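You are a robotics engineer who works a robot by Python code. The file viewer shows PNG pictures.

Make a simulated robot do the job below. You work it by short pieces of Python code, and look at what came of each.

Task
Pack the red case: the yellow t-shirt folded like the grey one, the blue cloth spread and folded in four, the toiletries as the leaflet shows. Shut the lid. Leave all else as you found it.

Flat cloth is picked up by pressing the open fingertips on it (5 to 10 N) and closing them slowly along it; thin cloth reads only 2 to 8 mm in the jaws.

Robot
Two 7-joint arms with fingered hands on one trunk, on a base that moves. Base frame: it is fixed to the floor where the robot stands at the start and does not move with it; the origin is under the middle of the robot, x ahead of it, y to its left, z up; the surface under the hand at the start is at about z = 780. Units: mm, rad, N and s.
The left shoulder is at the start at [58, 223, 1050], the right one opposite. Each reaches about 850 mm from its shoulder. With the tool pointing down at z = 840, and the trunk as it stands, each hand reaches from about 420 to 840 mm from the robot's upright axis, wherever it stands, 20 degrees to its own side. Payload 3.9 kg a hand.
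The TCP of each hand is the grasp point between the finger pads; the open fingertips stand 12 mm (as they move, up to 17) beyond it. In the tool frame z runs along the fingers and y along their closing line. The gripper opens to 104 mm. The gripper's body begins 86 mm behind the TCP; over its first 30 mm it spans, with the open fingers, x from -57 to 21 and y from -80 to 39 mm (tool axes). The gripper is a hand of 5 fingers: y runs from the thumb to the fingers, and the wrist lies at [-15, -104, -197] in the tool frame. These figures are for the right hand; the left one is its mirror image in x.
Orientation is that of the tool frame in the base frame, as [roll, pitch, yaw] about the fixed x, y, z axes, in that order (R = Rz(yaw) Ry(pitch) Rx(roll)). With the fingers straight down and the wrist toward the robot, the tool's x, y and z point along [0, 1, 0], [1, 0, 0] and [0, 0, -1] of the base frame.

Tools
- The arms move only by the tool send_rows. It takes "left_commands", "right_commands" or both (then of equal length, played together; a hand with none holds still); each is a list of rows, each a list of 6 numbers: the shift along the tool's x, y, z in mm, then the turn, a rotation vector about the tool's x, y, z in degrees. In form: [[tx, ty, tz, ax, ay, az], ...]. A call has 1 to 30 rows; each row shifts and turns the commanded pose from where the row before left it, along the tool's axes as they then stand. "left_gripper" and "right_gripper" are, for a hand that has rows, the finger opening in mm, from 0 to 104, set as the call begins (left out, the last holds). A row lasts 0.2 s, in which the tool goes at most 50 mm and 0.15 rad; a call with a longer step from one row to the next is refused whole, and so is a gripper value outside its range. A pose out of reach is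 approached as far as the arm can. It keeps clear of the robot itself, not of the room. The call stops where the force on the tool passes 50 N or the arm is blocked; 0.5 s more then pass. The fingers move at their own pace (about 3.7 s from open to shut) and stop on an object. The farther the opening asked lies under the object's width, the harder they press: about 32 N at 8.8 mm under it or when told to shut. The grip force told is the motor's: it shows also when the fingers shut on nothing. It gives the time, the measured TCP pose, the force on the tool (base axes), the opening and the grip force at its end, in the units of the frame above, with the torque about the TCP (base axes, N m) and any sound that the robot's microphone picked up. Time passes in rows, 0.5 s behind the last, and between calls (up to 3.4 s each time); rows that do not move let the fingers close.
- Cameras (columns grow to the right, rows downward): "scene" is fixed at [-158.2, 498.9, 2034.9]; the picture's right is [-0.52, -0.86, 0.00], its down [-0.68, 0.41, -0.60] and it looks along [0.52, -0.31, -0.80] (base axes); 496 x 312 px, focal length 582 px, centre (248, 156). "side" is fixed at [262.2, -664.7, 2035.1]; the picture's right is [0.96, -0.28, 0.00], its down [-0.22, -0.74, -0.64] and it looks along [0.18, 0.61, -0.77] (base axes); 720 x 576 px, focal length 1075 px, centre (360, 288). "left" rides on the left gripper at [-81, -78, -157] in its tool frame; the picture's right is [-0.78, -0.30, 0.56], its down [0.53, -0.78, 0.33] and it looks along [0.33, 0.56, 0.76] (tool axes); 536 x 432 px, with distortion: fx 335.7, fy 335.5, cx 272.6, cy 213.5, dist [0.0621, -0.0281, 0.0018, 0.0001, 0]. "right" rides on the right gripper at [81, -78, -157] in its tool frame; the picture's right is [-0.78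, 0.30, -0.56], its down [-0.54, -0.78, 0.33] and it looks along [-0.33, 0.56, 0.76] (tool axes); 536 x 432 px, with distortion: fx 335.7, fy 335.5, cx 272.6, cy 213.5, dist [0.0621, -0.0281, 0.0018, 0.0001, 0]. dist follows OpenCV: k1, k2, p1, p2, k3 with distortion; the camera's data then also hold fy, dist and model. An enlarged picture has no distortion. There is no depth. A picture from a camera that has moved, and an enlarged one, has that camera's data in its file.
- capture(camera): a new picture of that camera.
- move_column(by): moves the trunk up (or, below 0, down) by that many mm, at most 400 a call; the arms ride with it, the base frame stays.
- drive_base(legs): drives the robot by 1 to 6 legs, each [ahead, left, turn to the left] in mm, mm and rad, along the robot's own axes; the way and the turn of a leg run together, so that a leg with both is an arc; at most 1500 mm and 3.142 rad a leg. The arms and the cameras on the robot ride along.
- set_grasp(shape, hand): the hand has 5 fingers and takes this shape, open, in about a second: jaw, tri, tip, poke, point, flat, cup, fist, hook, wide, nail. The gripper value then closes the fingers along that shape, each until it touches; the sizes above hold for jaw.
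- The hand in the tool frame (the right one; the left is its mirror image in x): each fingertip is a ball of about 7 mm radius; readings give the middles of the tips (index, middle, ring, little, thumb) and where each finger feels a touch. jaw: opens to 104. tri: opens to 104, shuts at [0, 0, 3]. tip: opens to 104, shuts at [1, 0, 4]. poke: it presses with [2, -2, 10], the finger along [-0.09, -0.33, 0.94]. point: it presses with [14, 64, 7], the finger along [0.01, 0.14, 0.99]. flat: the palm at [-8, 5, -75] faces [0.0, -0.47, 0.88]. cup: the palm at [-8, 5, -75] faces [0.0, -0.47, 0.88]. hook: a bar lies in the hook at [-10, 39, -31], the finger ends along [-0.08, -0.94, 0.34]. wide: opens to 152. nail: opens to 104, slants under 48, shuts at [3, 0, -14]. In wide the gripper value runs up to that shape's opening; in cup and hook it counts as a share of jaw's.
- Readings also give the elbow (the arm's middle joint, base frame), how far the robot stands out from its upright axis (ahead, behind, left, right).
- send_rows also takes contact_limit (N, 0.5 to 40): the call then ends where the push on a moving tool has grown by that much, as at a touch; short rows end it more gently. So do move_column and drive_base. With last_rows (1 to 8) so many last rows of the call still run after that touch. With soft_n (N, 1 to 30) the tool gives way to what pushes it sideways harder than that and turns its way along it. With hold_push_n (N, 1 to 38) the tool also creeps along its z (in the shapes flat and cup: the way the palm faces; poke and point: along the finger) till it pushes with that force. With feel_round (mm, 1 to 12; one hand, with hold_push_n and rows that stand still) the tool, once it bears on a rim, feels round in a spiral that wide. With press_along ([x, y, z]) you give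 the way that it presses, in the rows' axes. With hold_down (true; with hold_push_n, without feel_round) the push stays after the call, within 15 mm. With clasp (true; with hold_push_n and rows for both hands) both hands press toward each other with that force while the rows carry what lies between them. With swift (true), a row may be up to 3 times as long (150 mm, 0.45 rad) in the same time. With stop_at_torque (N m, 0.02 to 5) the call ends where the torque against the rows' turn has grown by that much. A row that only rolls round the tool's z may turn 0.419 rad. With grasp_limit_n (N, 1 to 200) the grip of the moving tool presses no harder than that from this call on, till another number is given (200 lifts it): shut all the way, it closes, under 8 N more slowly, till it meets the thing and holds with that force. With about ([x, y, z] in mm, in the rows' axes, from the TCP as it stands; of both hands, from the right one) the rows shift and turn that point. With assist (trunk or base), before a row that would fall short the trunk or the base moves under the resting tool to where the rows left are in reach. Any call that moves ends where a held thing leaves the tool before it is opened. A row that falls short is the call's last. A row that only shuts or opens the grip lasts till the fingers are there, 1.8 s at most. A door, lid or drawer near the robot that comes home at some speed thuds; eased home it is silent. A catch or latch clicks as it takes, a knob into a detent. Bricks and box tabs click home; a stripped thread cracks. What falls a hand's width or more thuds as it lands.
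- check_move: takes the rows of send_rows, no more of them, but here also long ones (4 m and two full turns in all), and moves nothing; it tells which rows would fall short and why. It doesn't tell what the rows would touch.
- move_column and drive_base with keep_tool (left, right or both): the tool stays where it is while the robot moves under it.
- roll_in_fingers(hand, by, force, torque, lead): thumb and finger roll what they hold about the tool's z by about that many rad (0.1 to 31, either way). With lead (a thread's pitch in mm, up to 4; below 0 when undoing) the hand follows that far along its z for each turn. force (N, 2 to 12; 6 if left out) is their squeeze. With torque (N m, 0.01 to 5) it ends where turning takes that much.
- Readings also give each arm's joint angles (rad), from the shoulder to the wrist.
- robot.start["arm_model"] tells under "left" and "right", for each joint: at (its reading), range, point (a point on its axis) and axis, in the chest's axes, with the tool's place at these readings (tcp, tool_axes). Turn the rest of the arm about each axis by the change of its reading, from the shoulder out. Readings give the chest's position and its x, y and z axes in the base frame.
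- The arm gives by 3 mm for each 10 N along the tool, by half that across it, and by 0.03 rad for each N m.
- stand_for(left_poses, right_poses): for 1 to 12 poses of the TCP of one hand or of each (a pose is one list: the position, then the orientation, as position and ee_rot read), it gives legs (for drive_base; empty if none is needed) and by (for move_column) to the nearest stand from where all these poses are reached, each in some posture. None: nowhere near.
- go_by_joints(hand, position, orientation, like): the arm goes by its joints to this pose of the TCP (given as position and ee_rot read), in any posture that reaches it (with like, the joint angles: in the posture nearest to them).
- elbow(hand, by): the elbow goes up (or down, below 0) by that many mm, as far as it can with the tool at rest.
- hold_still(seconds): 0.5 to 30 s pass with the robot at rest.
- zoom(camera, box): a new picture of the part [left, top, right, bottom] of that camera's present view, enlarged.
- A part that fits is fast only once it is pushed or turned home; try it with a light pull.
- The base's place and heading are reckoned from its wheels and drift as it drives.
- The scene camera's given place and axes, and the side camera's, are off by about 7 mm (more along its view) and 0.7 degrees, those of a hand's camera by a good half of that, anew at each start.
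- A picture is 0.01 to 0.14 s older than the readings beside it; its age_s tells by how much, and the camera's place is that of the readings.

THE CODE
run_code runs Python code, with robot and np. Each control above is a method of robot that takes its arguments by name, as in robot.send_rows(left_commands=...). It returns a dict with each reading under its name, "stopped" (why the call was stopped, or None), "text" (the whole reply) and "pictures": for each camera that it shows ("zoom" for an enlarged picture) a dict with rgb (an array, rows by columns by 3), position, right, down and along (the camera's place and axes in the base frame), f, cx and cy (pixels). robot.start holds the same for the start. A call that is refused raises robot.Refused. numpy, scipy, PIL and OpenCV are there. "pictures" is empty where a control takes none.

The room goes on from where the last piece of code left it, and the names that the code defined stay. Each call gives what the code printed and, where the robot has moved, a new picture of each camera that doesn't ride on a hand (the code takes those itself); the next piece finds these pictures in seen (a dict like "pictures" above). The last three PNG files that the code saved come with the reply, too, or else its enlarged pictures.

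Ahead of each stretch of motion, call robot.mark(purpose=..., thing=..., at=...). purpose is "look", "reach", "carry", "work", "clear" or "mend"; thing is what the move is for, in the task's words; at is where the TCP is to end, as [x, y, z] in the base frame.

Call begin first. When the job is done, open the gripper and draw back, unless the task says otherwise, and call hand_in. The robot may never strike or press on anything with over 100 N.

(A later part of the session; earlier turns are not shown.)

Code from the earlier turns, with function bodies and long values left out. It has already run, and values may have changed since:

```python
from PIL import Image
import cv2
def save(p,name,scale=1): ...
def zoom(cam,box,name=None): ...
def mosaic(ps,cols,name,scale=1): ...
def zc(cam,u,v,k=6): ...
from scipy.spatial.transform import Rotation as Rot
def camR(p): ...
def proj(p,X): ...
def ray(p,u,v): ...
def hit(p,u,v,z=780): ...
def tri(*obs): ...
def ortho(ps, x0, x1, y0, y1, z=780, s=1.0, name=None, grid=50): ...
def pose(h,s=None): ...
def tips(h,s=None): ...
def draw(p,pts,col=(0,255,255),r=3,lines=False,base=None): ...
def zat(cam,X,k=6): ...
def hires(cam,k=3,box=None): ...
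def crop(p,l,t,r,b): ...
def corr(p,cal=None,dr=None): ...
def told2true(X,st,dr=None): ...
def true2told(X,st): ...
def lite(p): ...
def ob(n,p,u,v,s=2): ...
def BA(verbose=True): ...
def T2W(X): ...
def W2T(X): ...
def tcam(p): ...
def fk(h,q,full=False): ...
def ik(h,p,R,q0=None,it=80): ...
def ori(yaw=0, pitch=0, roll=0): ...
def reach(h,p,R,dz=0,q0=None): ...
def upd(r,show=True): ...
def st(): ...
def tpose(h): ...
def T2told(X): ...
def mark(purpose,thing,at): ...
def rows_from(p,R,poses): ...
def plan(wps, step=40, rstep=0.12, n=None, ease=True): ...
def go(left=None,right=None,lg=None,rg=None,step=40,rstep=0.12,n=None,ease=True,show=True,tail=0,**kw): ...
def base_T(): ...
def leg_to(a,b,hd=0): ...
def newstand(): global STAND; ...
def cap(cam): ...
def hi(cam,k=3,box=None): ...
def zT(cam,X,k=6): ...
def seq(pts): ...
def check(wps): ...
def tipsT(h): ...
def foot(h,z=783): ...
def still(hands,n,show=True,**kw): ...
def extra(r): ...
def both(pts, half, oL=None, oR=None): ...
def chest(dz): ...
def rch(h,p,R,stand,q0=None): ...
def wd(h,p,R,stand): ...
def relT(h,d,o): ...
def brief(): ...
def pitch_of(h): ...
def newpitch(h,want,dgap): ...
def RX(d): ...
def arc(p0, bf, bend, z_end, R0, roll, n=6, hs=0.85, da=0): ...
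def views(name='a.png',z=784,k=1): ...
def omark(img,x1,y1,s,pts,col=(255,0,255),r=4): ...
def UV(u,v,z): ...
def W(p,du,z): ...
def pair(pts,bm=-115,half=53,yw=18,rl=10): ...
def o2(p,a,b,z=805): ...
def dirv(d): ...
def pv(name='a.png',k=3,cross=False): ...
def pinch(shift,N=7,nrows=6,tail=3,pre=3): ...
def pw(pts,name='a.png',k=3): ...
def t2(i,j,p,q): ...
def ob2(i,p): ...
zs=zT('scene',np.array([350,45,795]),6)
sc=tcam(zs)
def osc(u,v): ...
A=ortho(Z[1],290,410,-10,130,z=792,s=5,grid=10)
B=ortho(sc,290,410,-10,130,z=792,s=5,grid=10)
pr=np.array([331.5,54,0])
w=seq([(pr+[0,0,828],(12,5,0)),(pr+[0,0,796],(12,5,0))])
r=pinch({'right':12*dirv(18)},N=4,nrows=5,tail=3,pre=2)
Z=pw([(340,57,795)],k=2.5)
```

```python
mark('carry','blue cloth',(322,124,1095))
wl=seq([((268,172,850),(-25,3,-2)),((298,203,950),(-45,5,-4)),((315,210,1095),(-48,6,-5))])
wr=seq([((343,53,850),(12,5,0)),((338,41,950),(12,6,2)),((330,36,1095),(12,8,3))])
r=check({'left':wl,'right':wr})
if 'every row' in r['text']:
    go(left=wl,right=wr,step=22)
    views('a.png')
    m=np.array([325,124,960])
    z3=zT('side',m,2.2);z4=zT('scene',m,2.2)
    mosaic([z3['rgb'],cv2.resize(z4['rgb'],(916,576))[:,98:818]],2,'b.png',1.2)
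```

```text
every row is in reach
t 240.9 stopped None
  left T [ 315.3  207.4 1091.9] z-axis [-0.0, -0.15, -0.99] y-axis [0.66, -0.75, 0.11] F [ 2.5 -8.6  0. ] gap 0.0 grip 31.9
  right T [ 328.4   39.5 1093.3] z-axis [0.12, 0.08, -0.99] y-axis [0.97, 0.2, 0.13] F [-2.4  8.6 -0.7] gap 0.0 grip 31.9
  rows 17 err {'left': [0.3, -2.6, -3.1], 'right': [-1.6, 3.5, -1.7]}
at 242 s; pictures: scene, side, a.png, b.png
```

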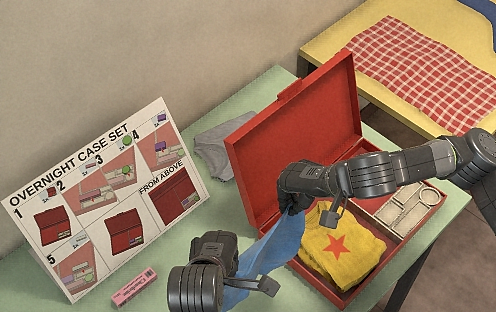

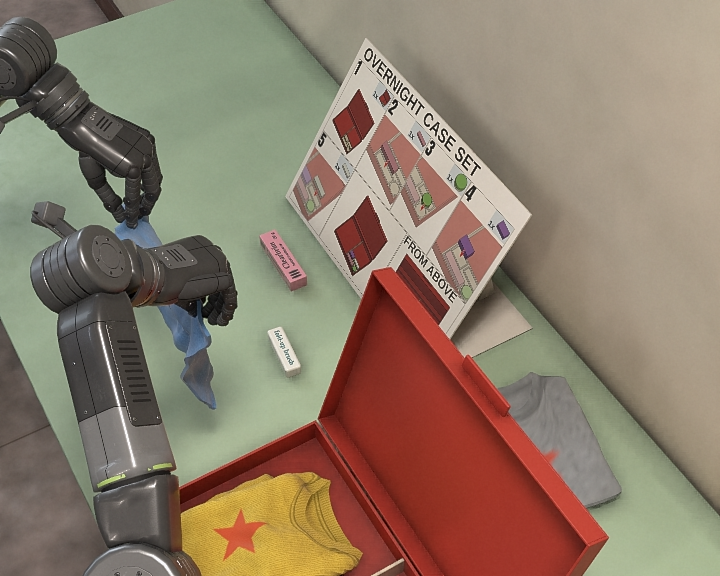

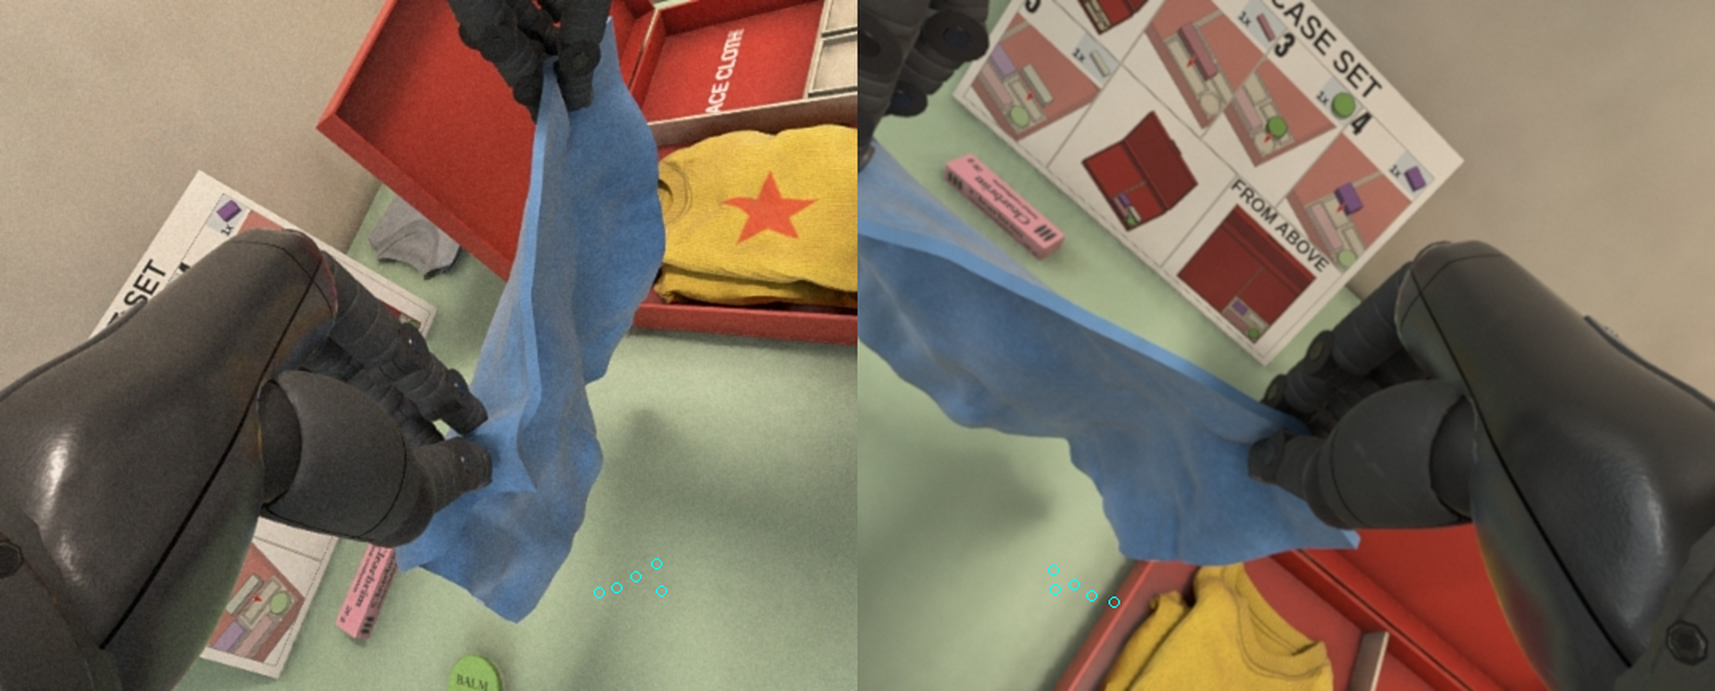

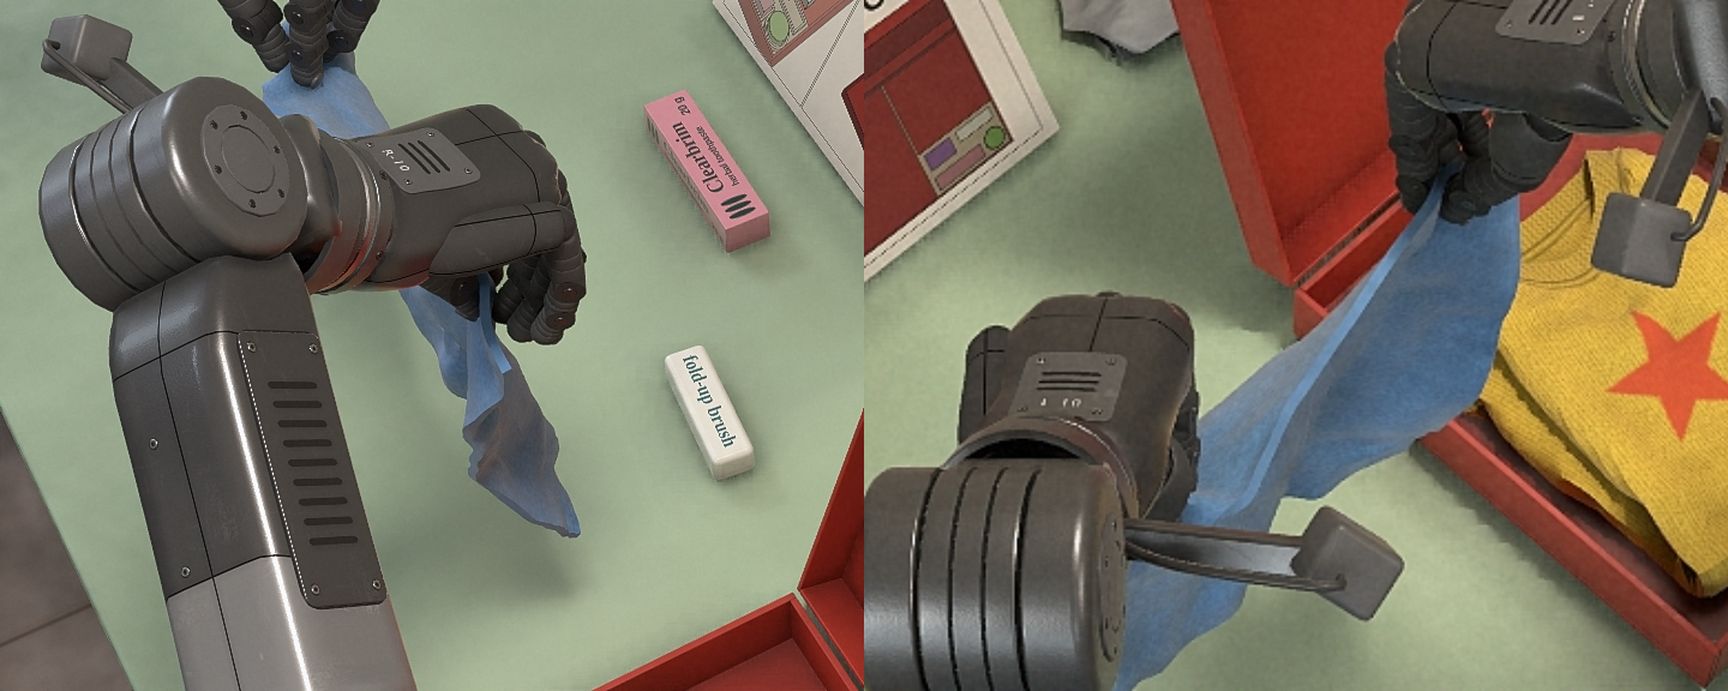

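```python
go(left=[relT('left',(0,-3,2),(-48,6,-5))],right=[relT('right',(0,3,0),(12,8,3))],n=2,ease=False)
z3=zT('side',m,2.2);z4=zT('scene',m,2.2);PL=tcam(cap('left'));PR=tcam(cap('right'))
zl=zT('left',np.array([325,200,850]),2);zr=zT('right',np.array([335,60,860]),2)
mosaic([zl['rgb'],zr['rgb']],2,'a.png',1.6)
mosaic([z3['rgb'],cv2.resize(z4['rgb'],(916,576))[:,98:818]],2,'b.png',1.2)
```

```text
t 246.6 stopped None
  left T [ 315.5  206.4 1093.4] z-axis [0.01, -0.14, -0.99] y-axis [0.67, -0.74, 0.11] F [ 1.6 -5.3  0. ] gap 0.0 grip 31.7
  right T [ 328.9   40.9 1093.8] z-axis [0.13, 0.08, -0.99] y-axis [0.97, 0.21, 0.14] F [-1.5  5.4 -0.1] gap 0.0 grip 32.1
  rows 2 err {'left': [0.2, 2.0, -0.5], 'right': [0.5, -1.7, 0.5]}
at 247 s; pictures: scene, side, a.png, b.png
```

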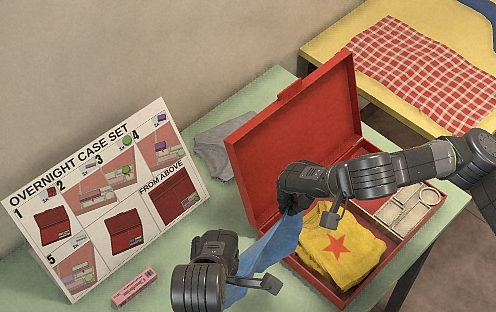

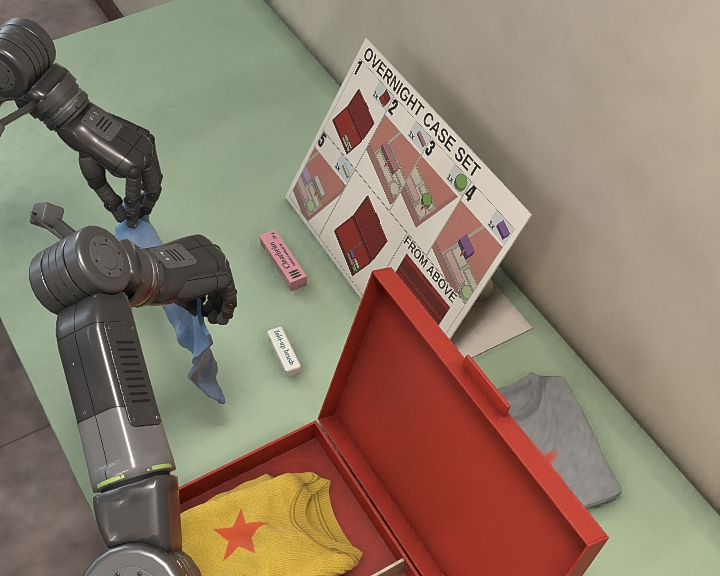

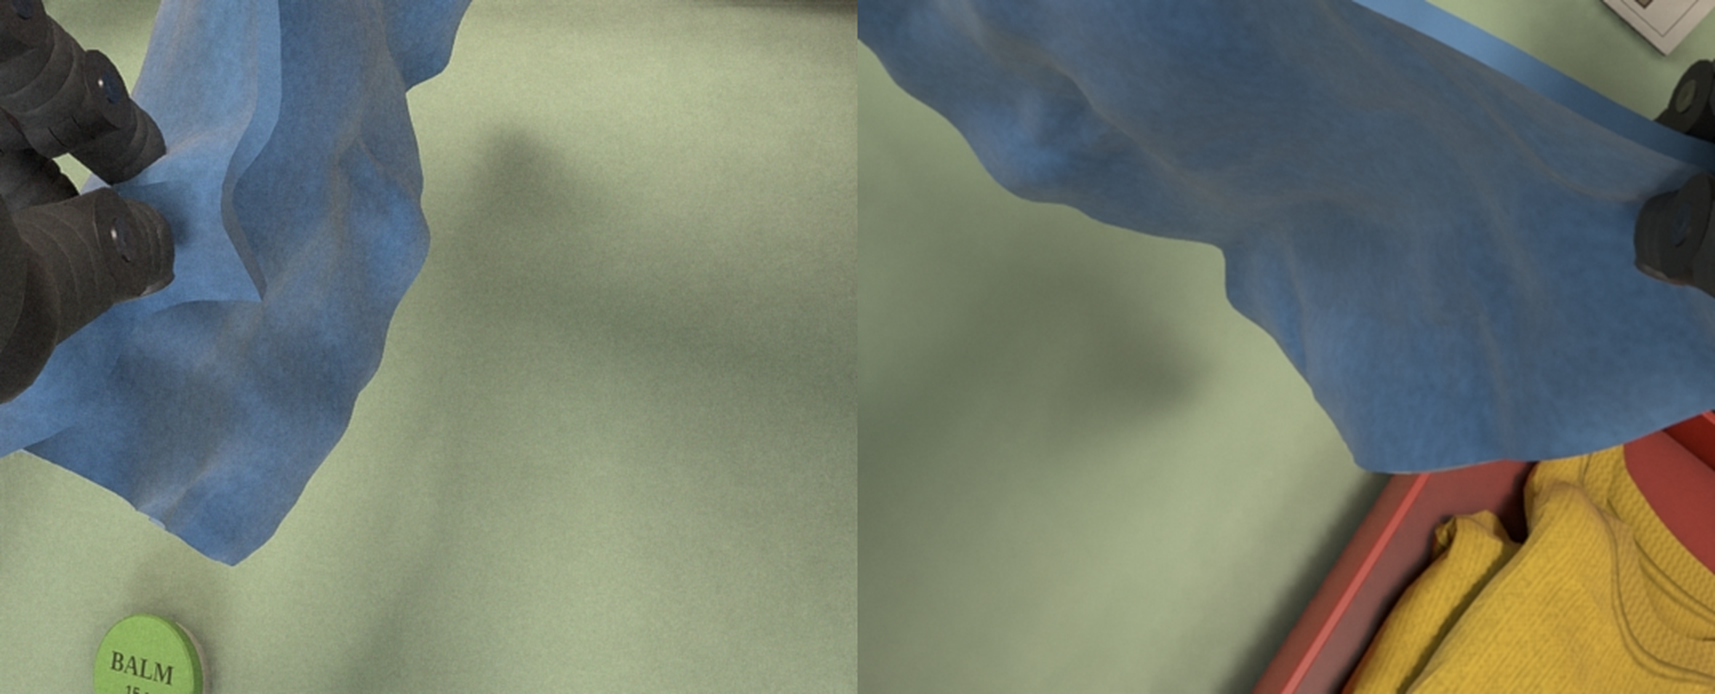

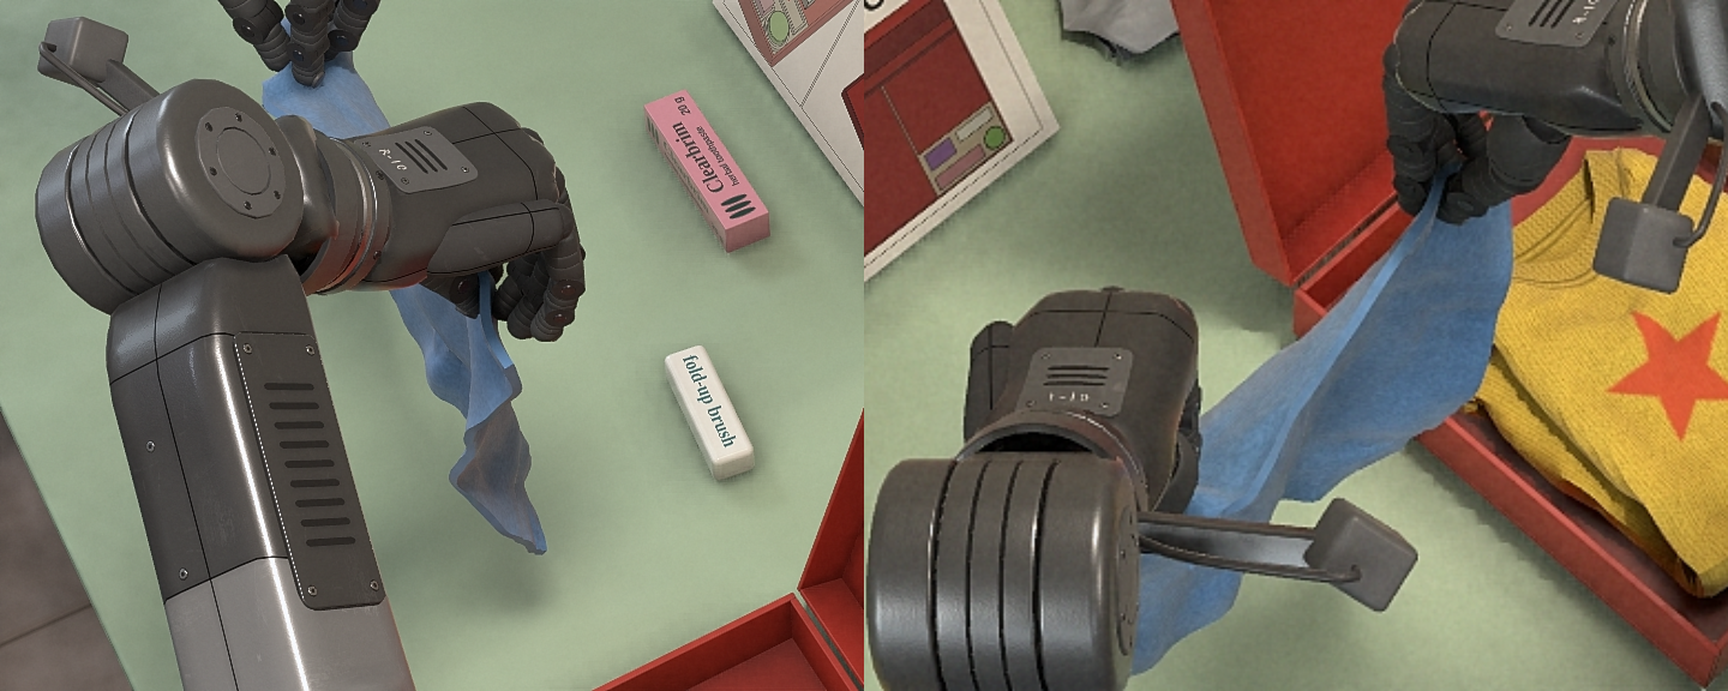

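```python
p=tcam(z3);print([hit(p,545/1.2,553/1.2,z).round(0).tolist() for z in(800,820,840,860)],hit(p,535/1.2,608/1.2,780))
mark('carry','blue cloth',(370,634,1100))
go(left=[relT('left',(0,-3,6),(-48,6,-5))],right=[relT('right',(0,3,6),(12,8,3))],n=2,ease=False)
upd(robot.drive_base(legs=[leg_to(-190,624,0)]));newstand();print(base_T())
views('a.png')
z3=zT('side',np.array([370,634,930]),2.2);save(z3,'b.png',1.5)
```

```text
[[354.0, 94.0, 800.0], [349.0, 81.0, 820.0], [345.0, 68.0, 840.0], [341.0, 55.0, 860.0]] [338.4  78.4 780. ]
t 248.1 stopped None
  left T [ 316.3  204.7 1098.6] z-axis [0.01, -0.13, -0.99] y-axis [0.67, -0.74, 0.1] F [ 0.9 -2.1 -0.1] gap 0.0 grip 32.1
  right T [ 329.1   42.8 1098.7] z-axis [0.13, 0.08, -0.99] y-axis [0.97, 0.2, 0.14] F [-0.7  2.  -0.3] gap 0.0 grip 31.8
  rows 2 err {'left': [0.8, 1.2, -0.8], 'right': [0.2, -1.1, -1.1]}
t 252.1 stopped None
  left T [ 368.7  700.1 1098.6] z-axis [-0.01, -0.13, -0.99] y-axis [0.6, -0.8, 0.1] F [ 0.2 -2.1 -0.3] gap 0.0 grip 32.2
  right T [ 366.8  537.9 1098.7] z-axis [0.13, 0.06, -0.99] y-axis [0.98, 0.11, 0.14] F [-0.3  2.   0.1] gap 0.0 grip 32.2
(array([-190.1,  613.3]), np.float64(-0.0075611872027069316))
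at 253 s; pictures: scene, side, a.png, b.png
```

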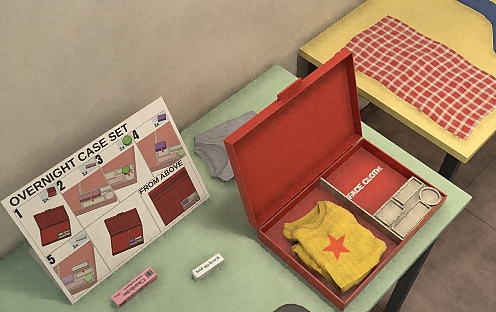

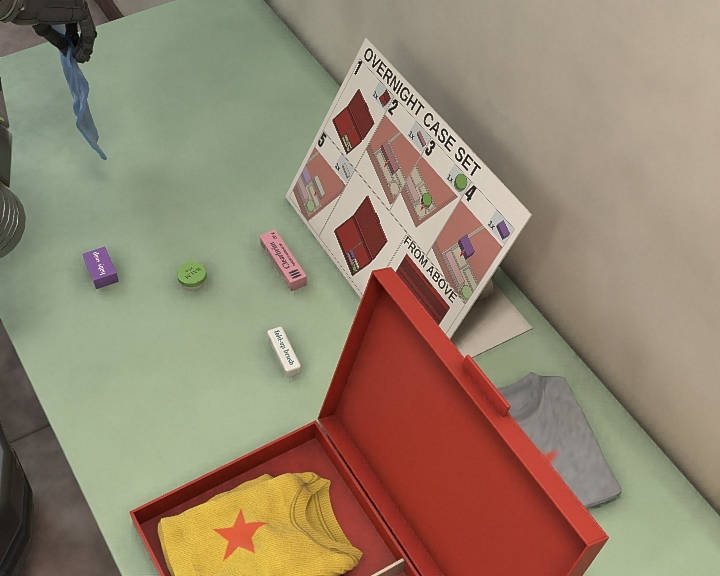

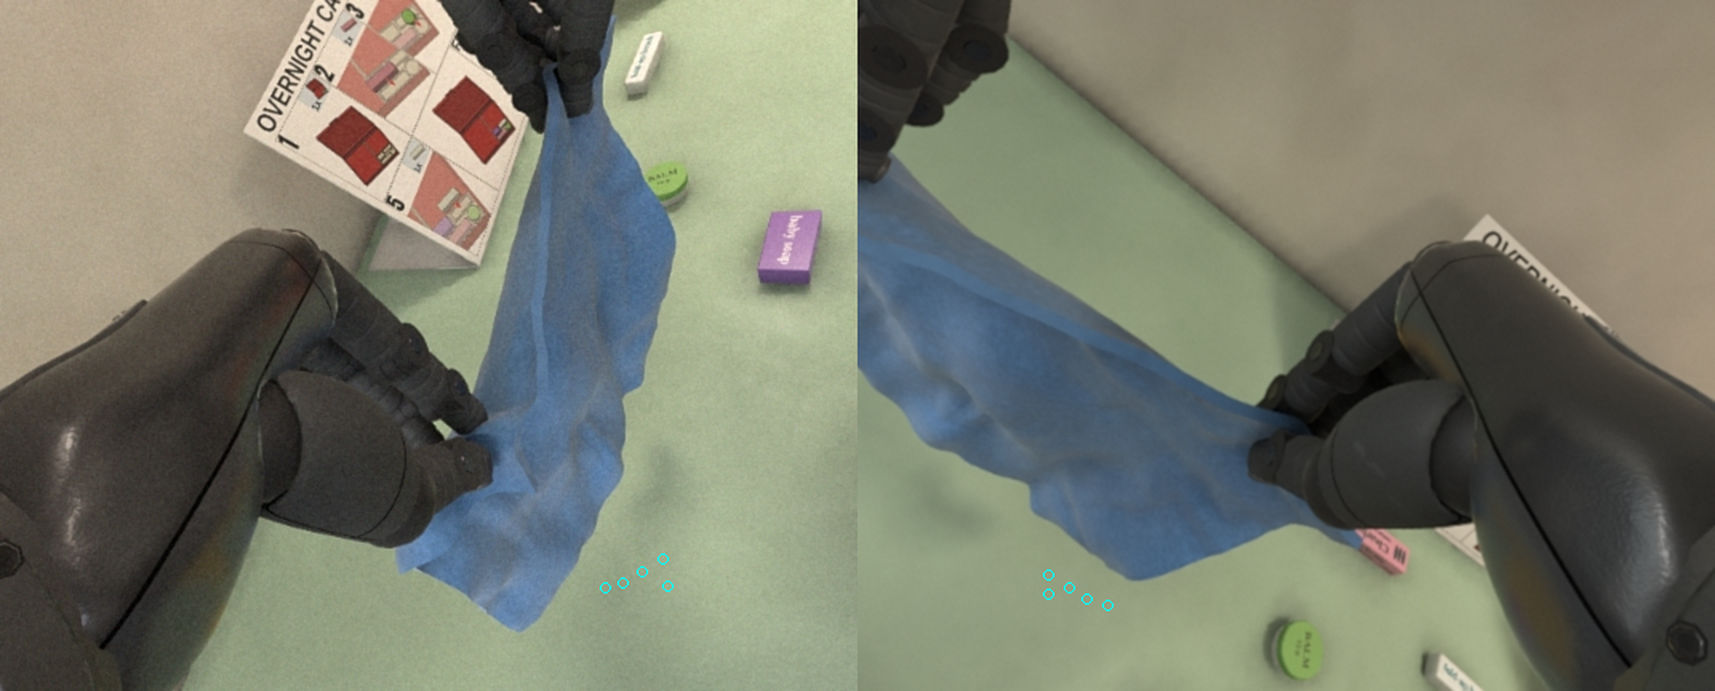

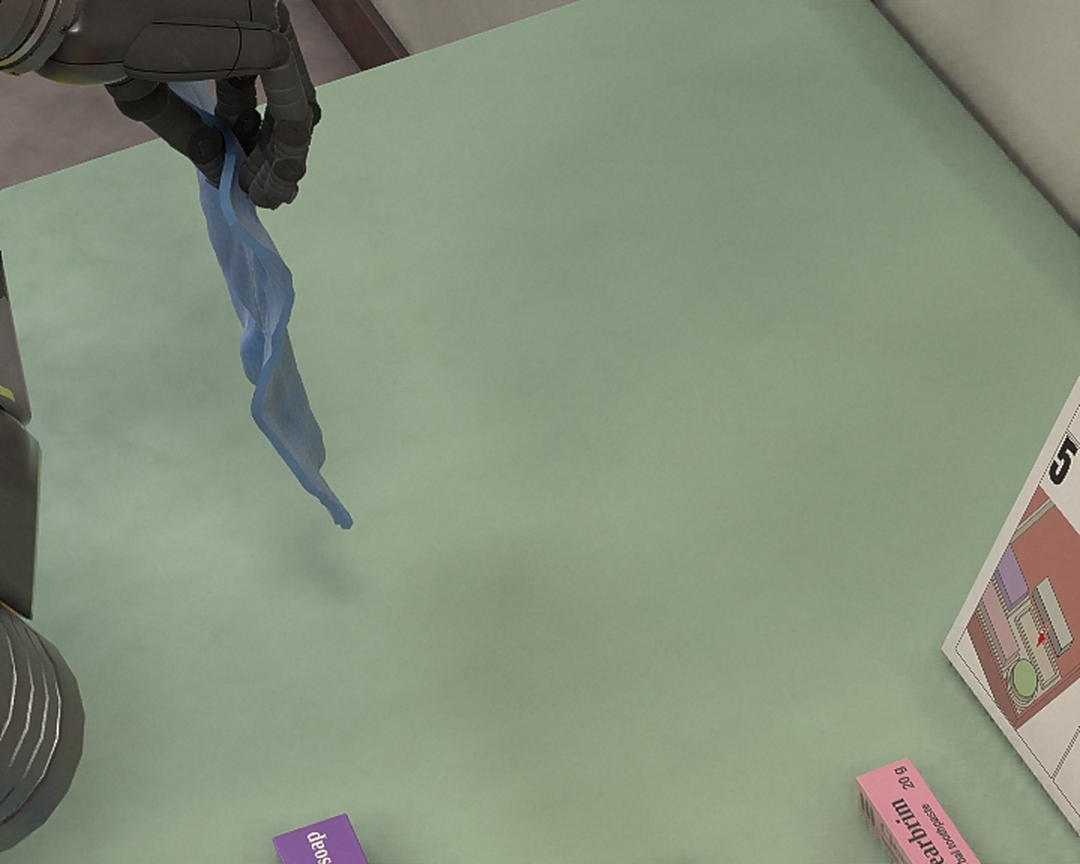

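```python
def pr2(pts,bl=711,br=550,yl=-53,yr=7):
    return dict(left=seq([((a+1,bl,z),(yl,6+pt*0.5,-5-pt*0.6)) for a,z,pt in pts]),right=seq([((a,br,z),(yr,8+pt,3)) for a,z,pt in pts]))
w=pr2([(450,1098,4),(522,1076,10),(520,1050,12),(480,1012,12),(380,922,12),(292,842,10),(258,806,6)])
r=check(w)
if 'every row' in r['text']:
    mark('work','blue cloth: spread it',(258,630,806))
    go(**w,step=22)
    views('a.png')
    P=hi('side',3)
    O=ortho(tcam(P),200,600,440,840,z=786,s=2.5,name='b.png')
```

```text
left hand would fall short: row 2, 3 (row 2: the arm is stretched; short by 12.0 mm and 0.017 rad; another posture of the arm reaches the last pose; with assist the robot looks for a place from which the rows are in reach)
at 253 s; pictures: scene, side
```

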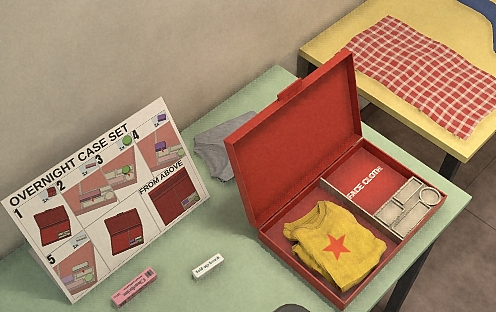

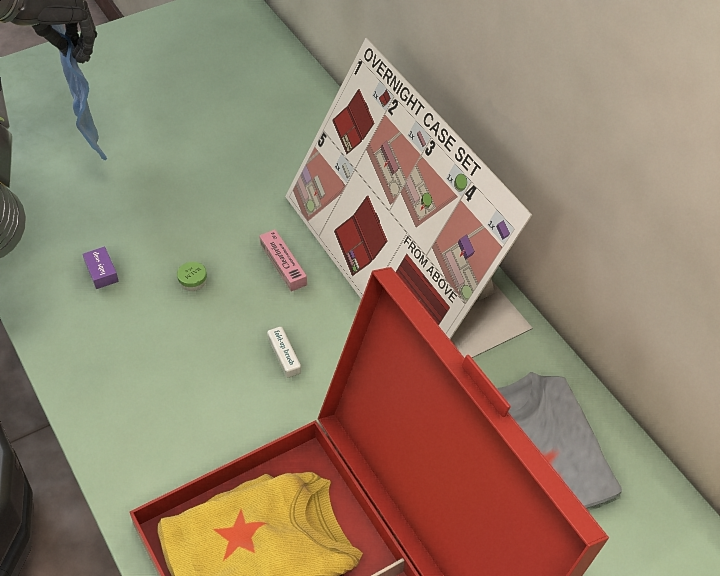

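```python
def WP(deg): return Rot.from_euler('y',-deg,degrees=True).as_matrix()
def pr2(pts,bl=711,br=550):
    return dict(left=[(np.array([a+1,bl,z],float),WP(pt)@ori(-53,6,-5)) for a,z,pt in pts],right=[(np.array([a,br,z],float),WP(max(pt-8,0))@ori(7,8,3)) for a,z,pt in pts])
w=pr2([(450,1098,12),(518,1076,22),(516,1050,22),(478,1012,20),(380,922,16),(292,842,12),(256,806,8)])
r=check(w)
if 'every row' in r['text']:
    mark('work','blue cloth: spread it',(256,630,806))
    go(**w,step=22)
    views('a.png')
    P=hi('side',3)
    O=ortho(tcam(P),200,600,440,840,z=786,s=2.5,name='b.png')
```

```text
every row is in reach
t 259.4 stopped None
  left T [256.6 710.7 805.5] z-axis [0.13, -0.14, -0.98] y-axis [0.58, -0.79, 0.19] F [ 0.4 -1.5 -0.2] gap 0.0 grip 31.6
  right T [255.9 549.8 807. ] z-axis [0.13, 0.07, -0.99] y-axis [0.98, 0.12, 0.14] F [-0.3  1.8  0.2] gap 0.0 grip 32.4
  rows 27 err {'left': [-0.4, -0.3, -0.5], 'right': [-0.1, -0.2, 1.0]}
at 259 s; pictures: scene, side, a.png, b.png
```

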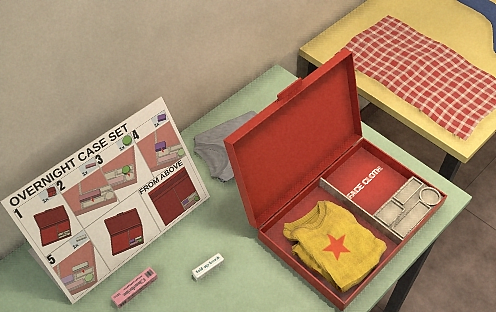

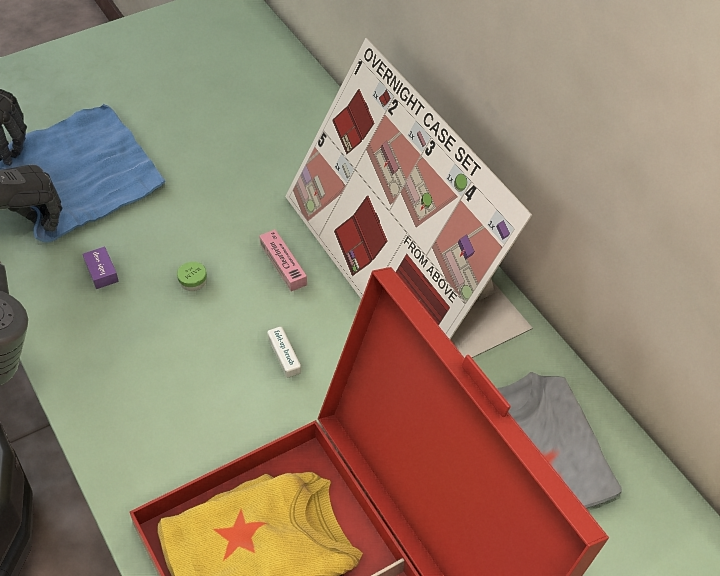

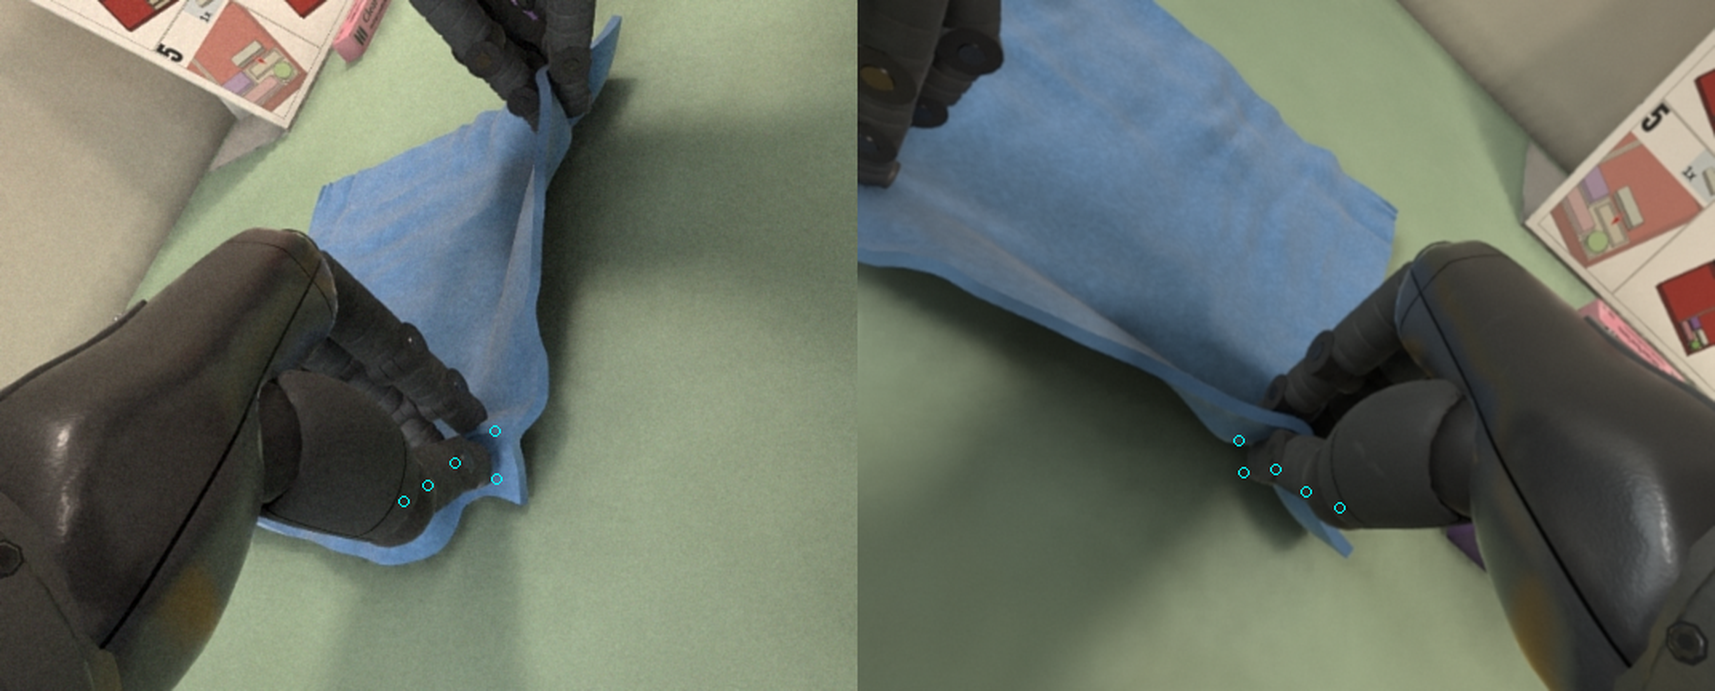

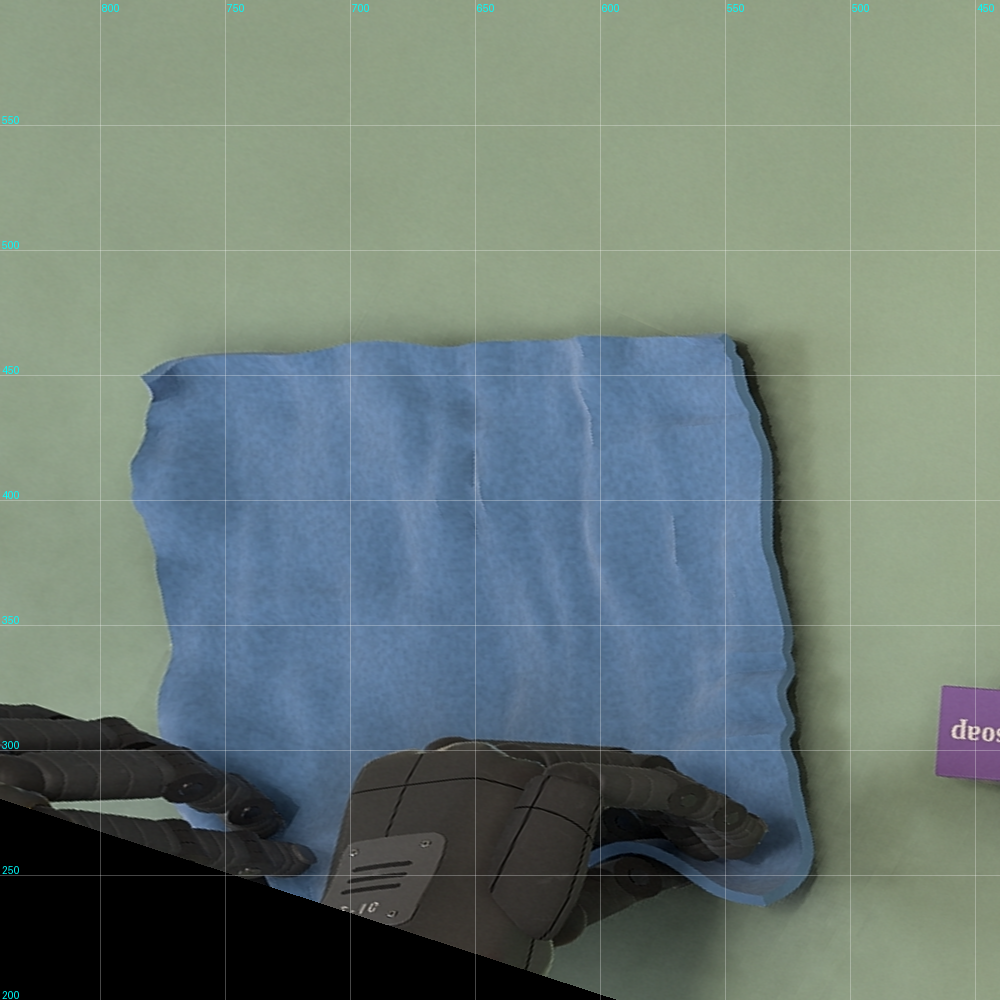

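```python
RL=WP(8)@ori(-53,6,-5);RR=ori(7,8,3)
mark('clear','blue cloth',(238,635,850))
go(left=[(np.array([251,714,800.]),RL)],right=[(np.array([250,550,801.]),RR)],n=2,ease=False,show=False)
go(left=[(np.array([242,725,802.]),RL)],right=[(np.array([236,548,803.]),RR)],lg=46,rg=46,n=6,ease=False,show=False)
go(left=[(np.array([238,730,822.]),RL),(np.array([236,735,858.]),ori(-30,6,-3))],right=[(np.array([230,547,822.]),RR),(np.array([234,545,858.]),ori(10,6,3))],step=16)
views('a.png')
P=hi('side',3)
O=ortho(tcam(P),180,520,460,840,z=786,s=2.5)
PL=tcam(cap('left'));PR=tcam(cap('right'))
O2=ortho([PL],180,520,460,840,z=786,s=2.5);O3=ortho([PR],180,520,460,840,z=786,s=2.5)
Image.fromarray(np.hstack([O2,O3])).save('c.png');Image.fromarray(O).save('b.png')
```

```text
t 264.3 stopped None
  left T [236.1 734.6 858. ] z-axis [0.06, -0.09, -0.99] y-axis [0.86, -0.5, 0.1] F [ 0.1 -0.3 -0.2] gap 46.6 grip 0.0
  right T [233.9 545.6 858.8] z-axis [0.09, 0.07, -0.99] y-axis [0.98, 0.17, 0.1] F [-0.2  0.3  0.3] gap 46.8 grip 0.0
  rows 7 err {'left': [0.1, -0.4, -0.0], 'right': [-0.1, 0.6, 0.8]}
at 264 s; pictures: scene, side, a.png, c.png, b.png
```

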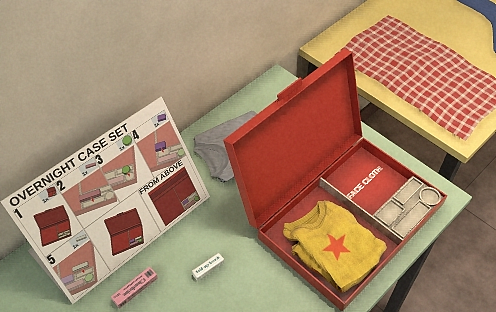

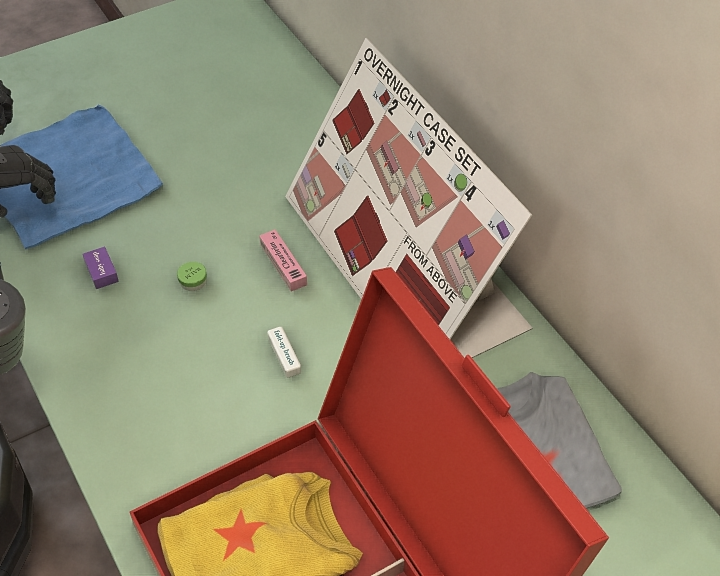

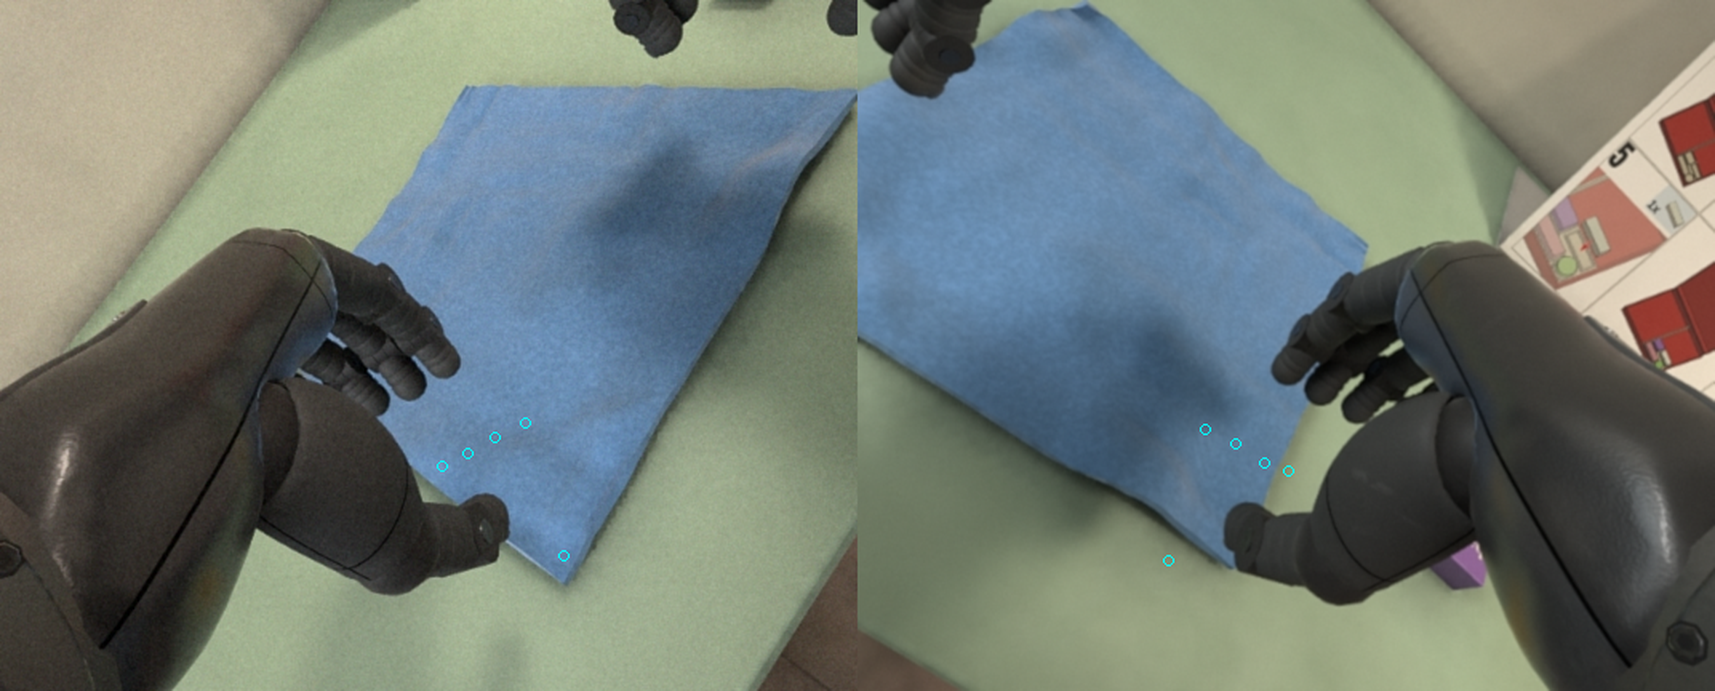

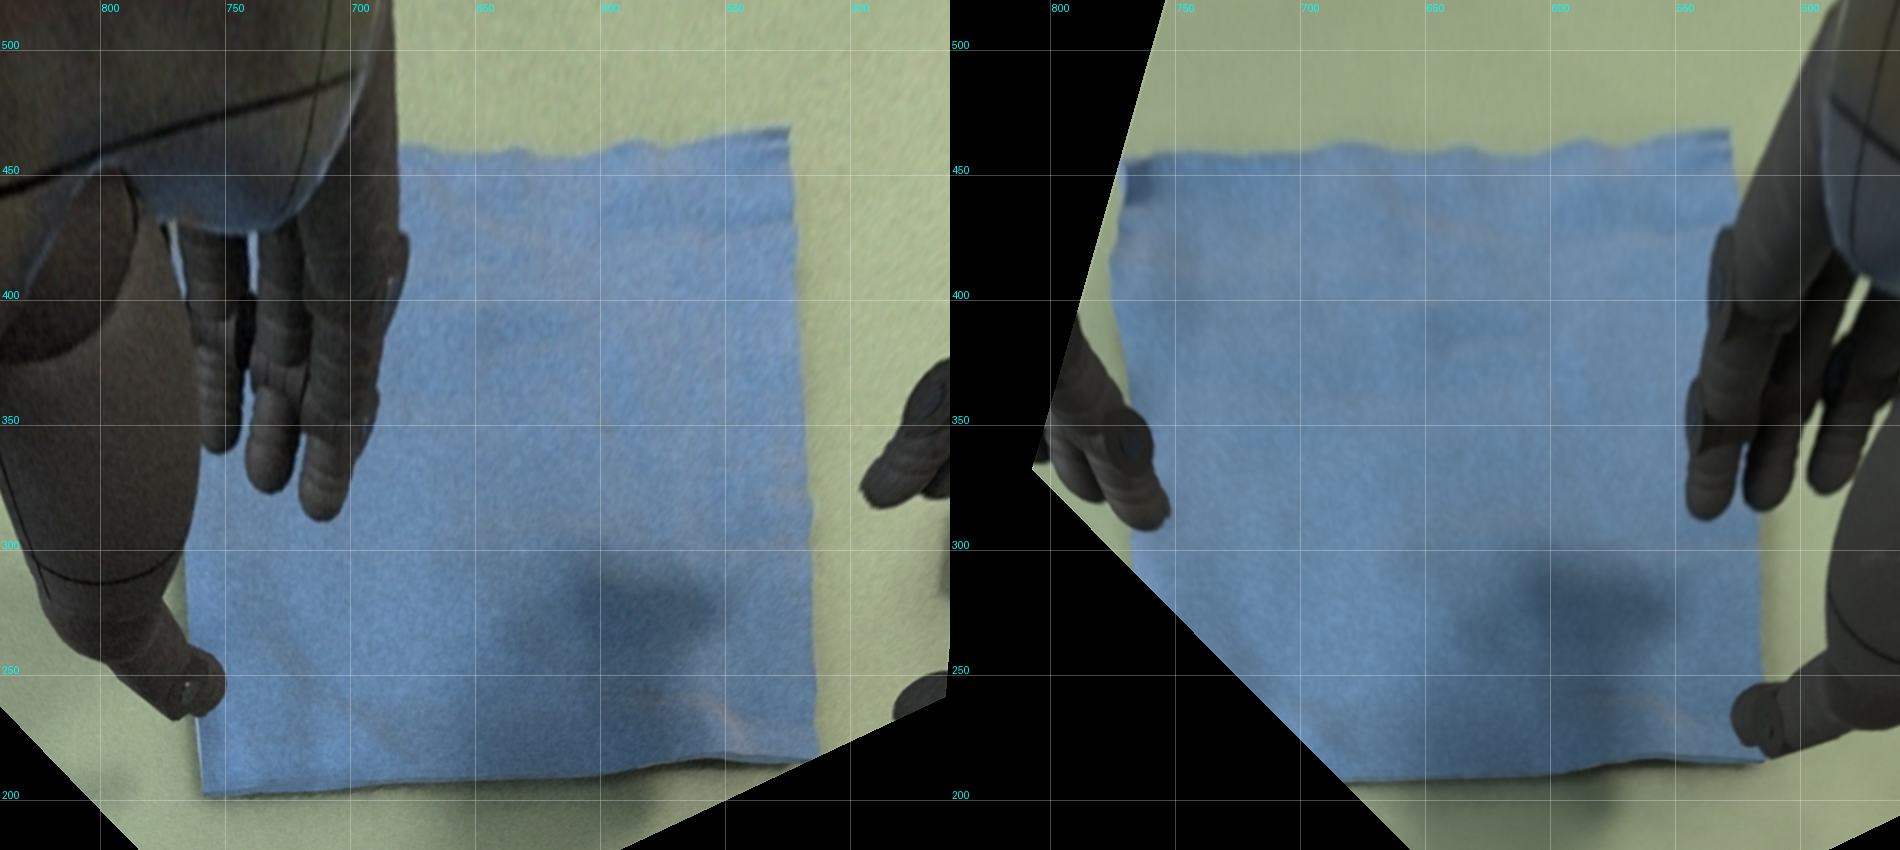

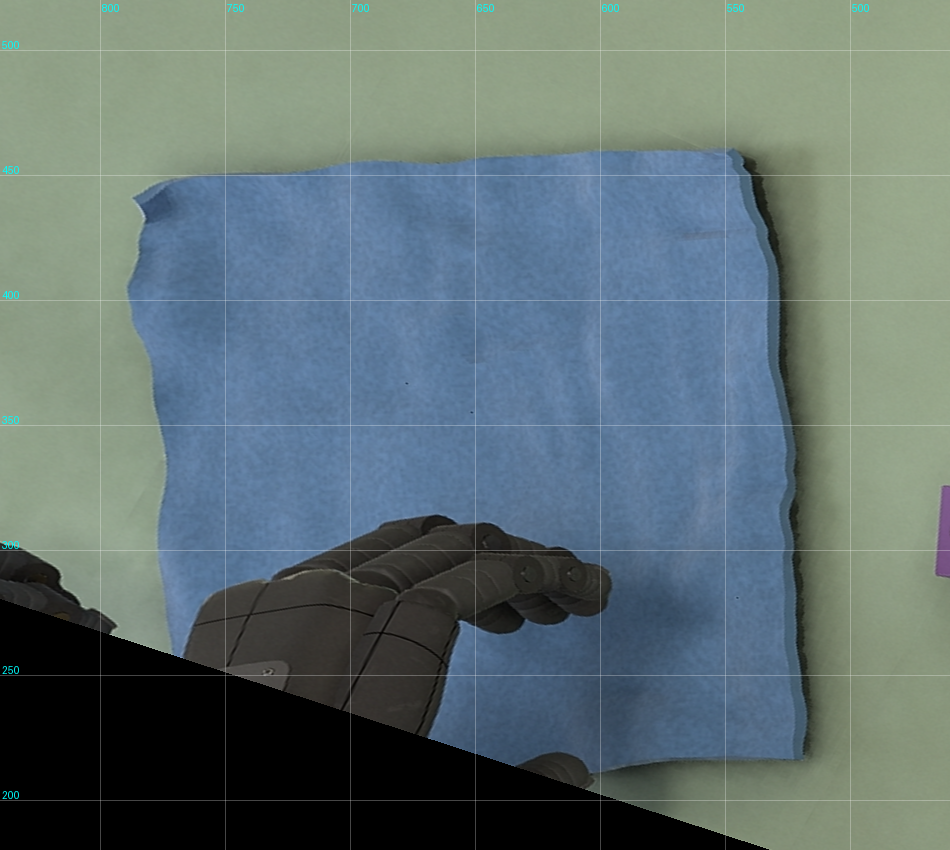

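```python
st()
zl=zT('left',np.array([215,745,786.]),3);zr=zT('right',np.array([222,525,786.]),3)
A=ortho(tcam(zl),180,280,690,790,z=786,s=7,grid=10);B=ortho(tcam(zr),180,280,480,580,z=786,s=7,grid=10)
Image.fromarray(np.hstack([A,B])).save('a.png')
```

```text
t 264.3 stopped None
  left T [236.1 734.6 858. ] z-axis [0.06, -0.09, -0.99] y-axis [0.86, -0.5, 0.1] F [ 0.1 -0.3 -0.2] gap 46.6 grip 0.0
  right T [233.9 545.6 858.8] z-axis [0.09, 0.07, -0.99] y-axis [0.98, 0.17, 0.1] F [-0.2  0.3  0.3] gap 46.8 grip 0.0
at 264 s; pictures: a.png
```

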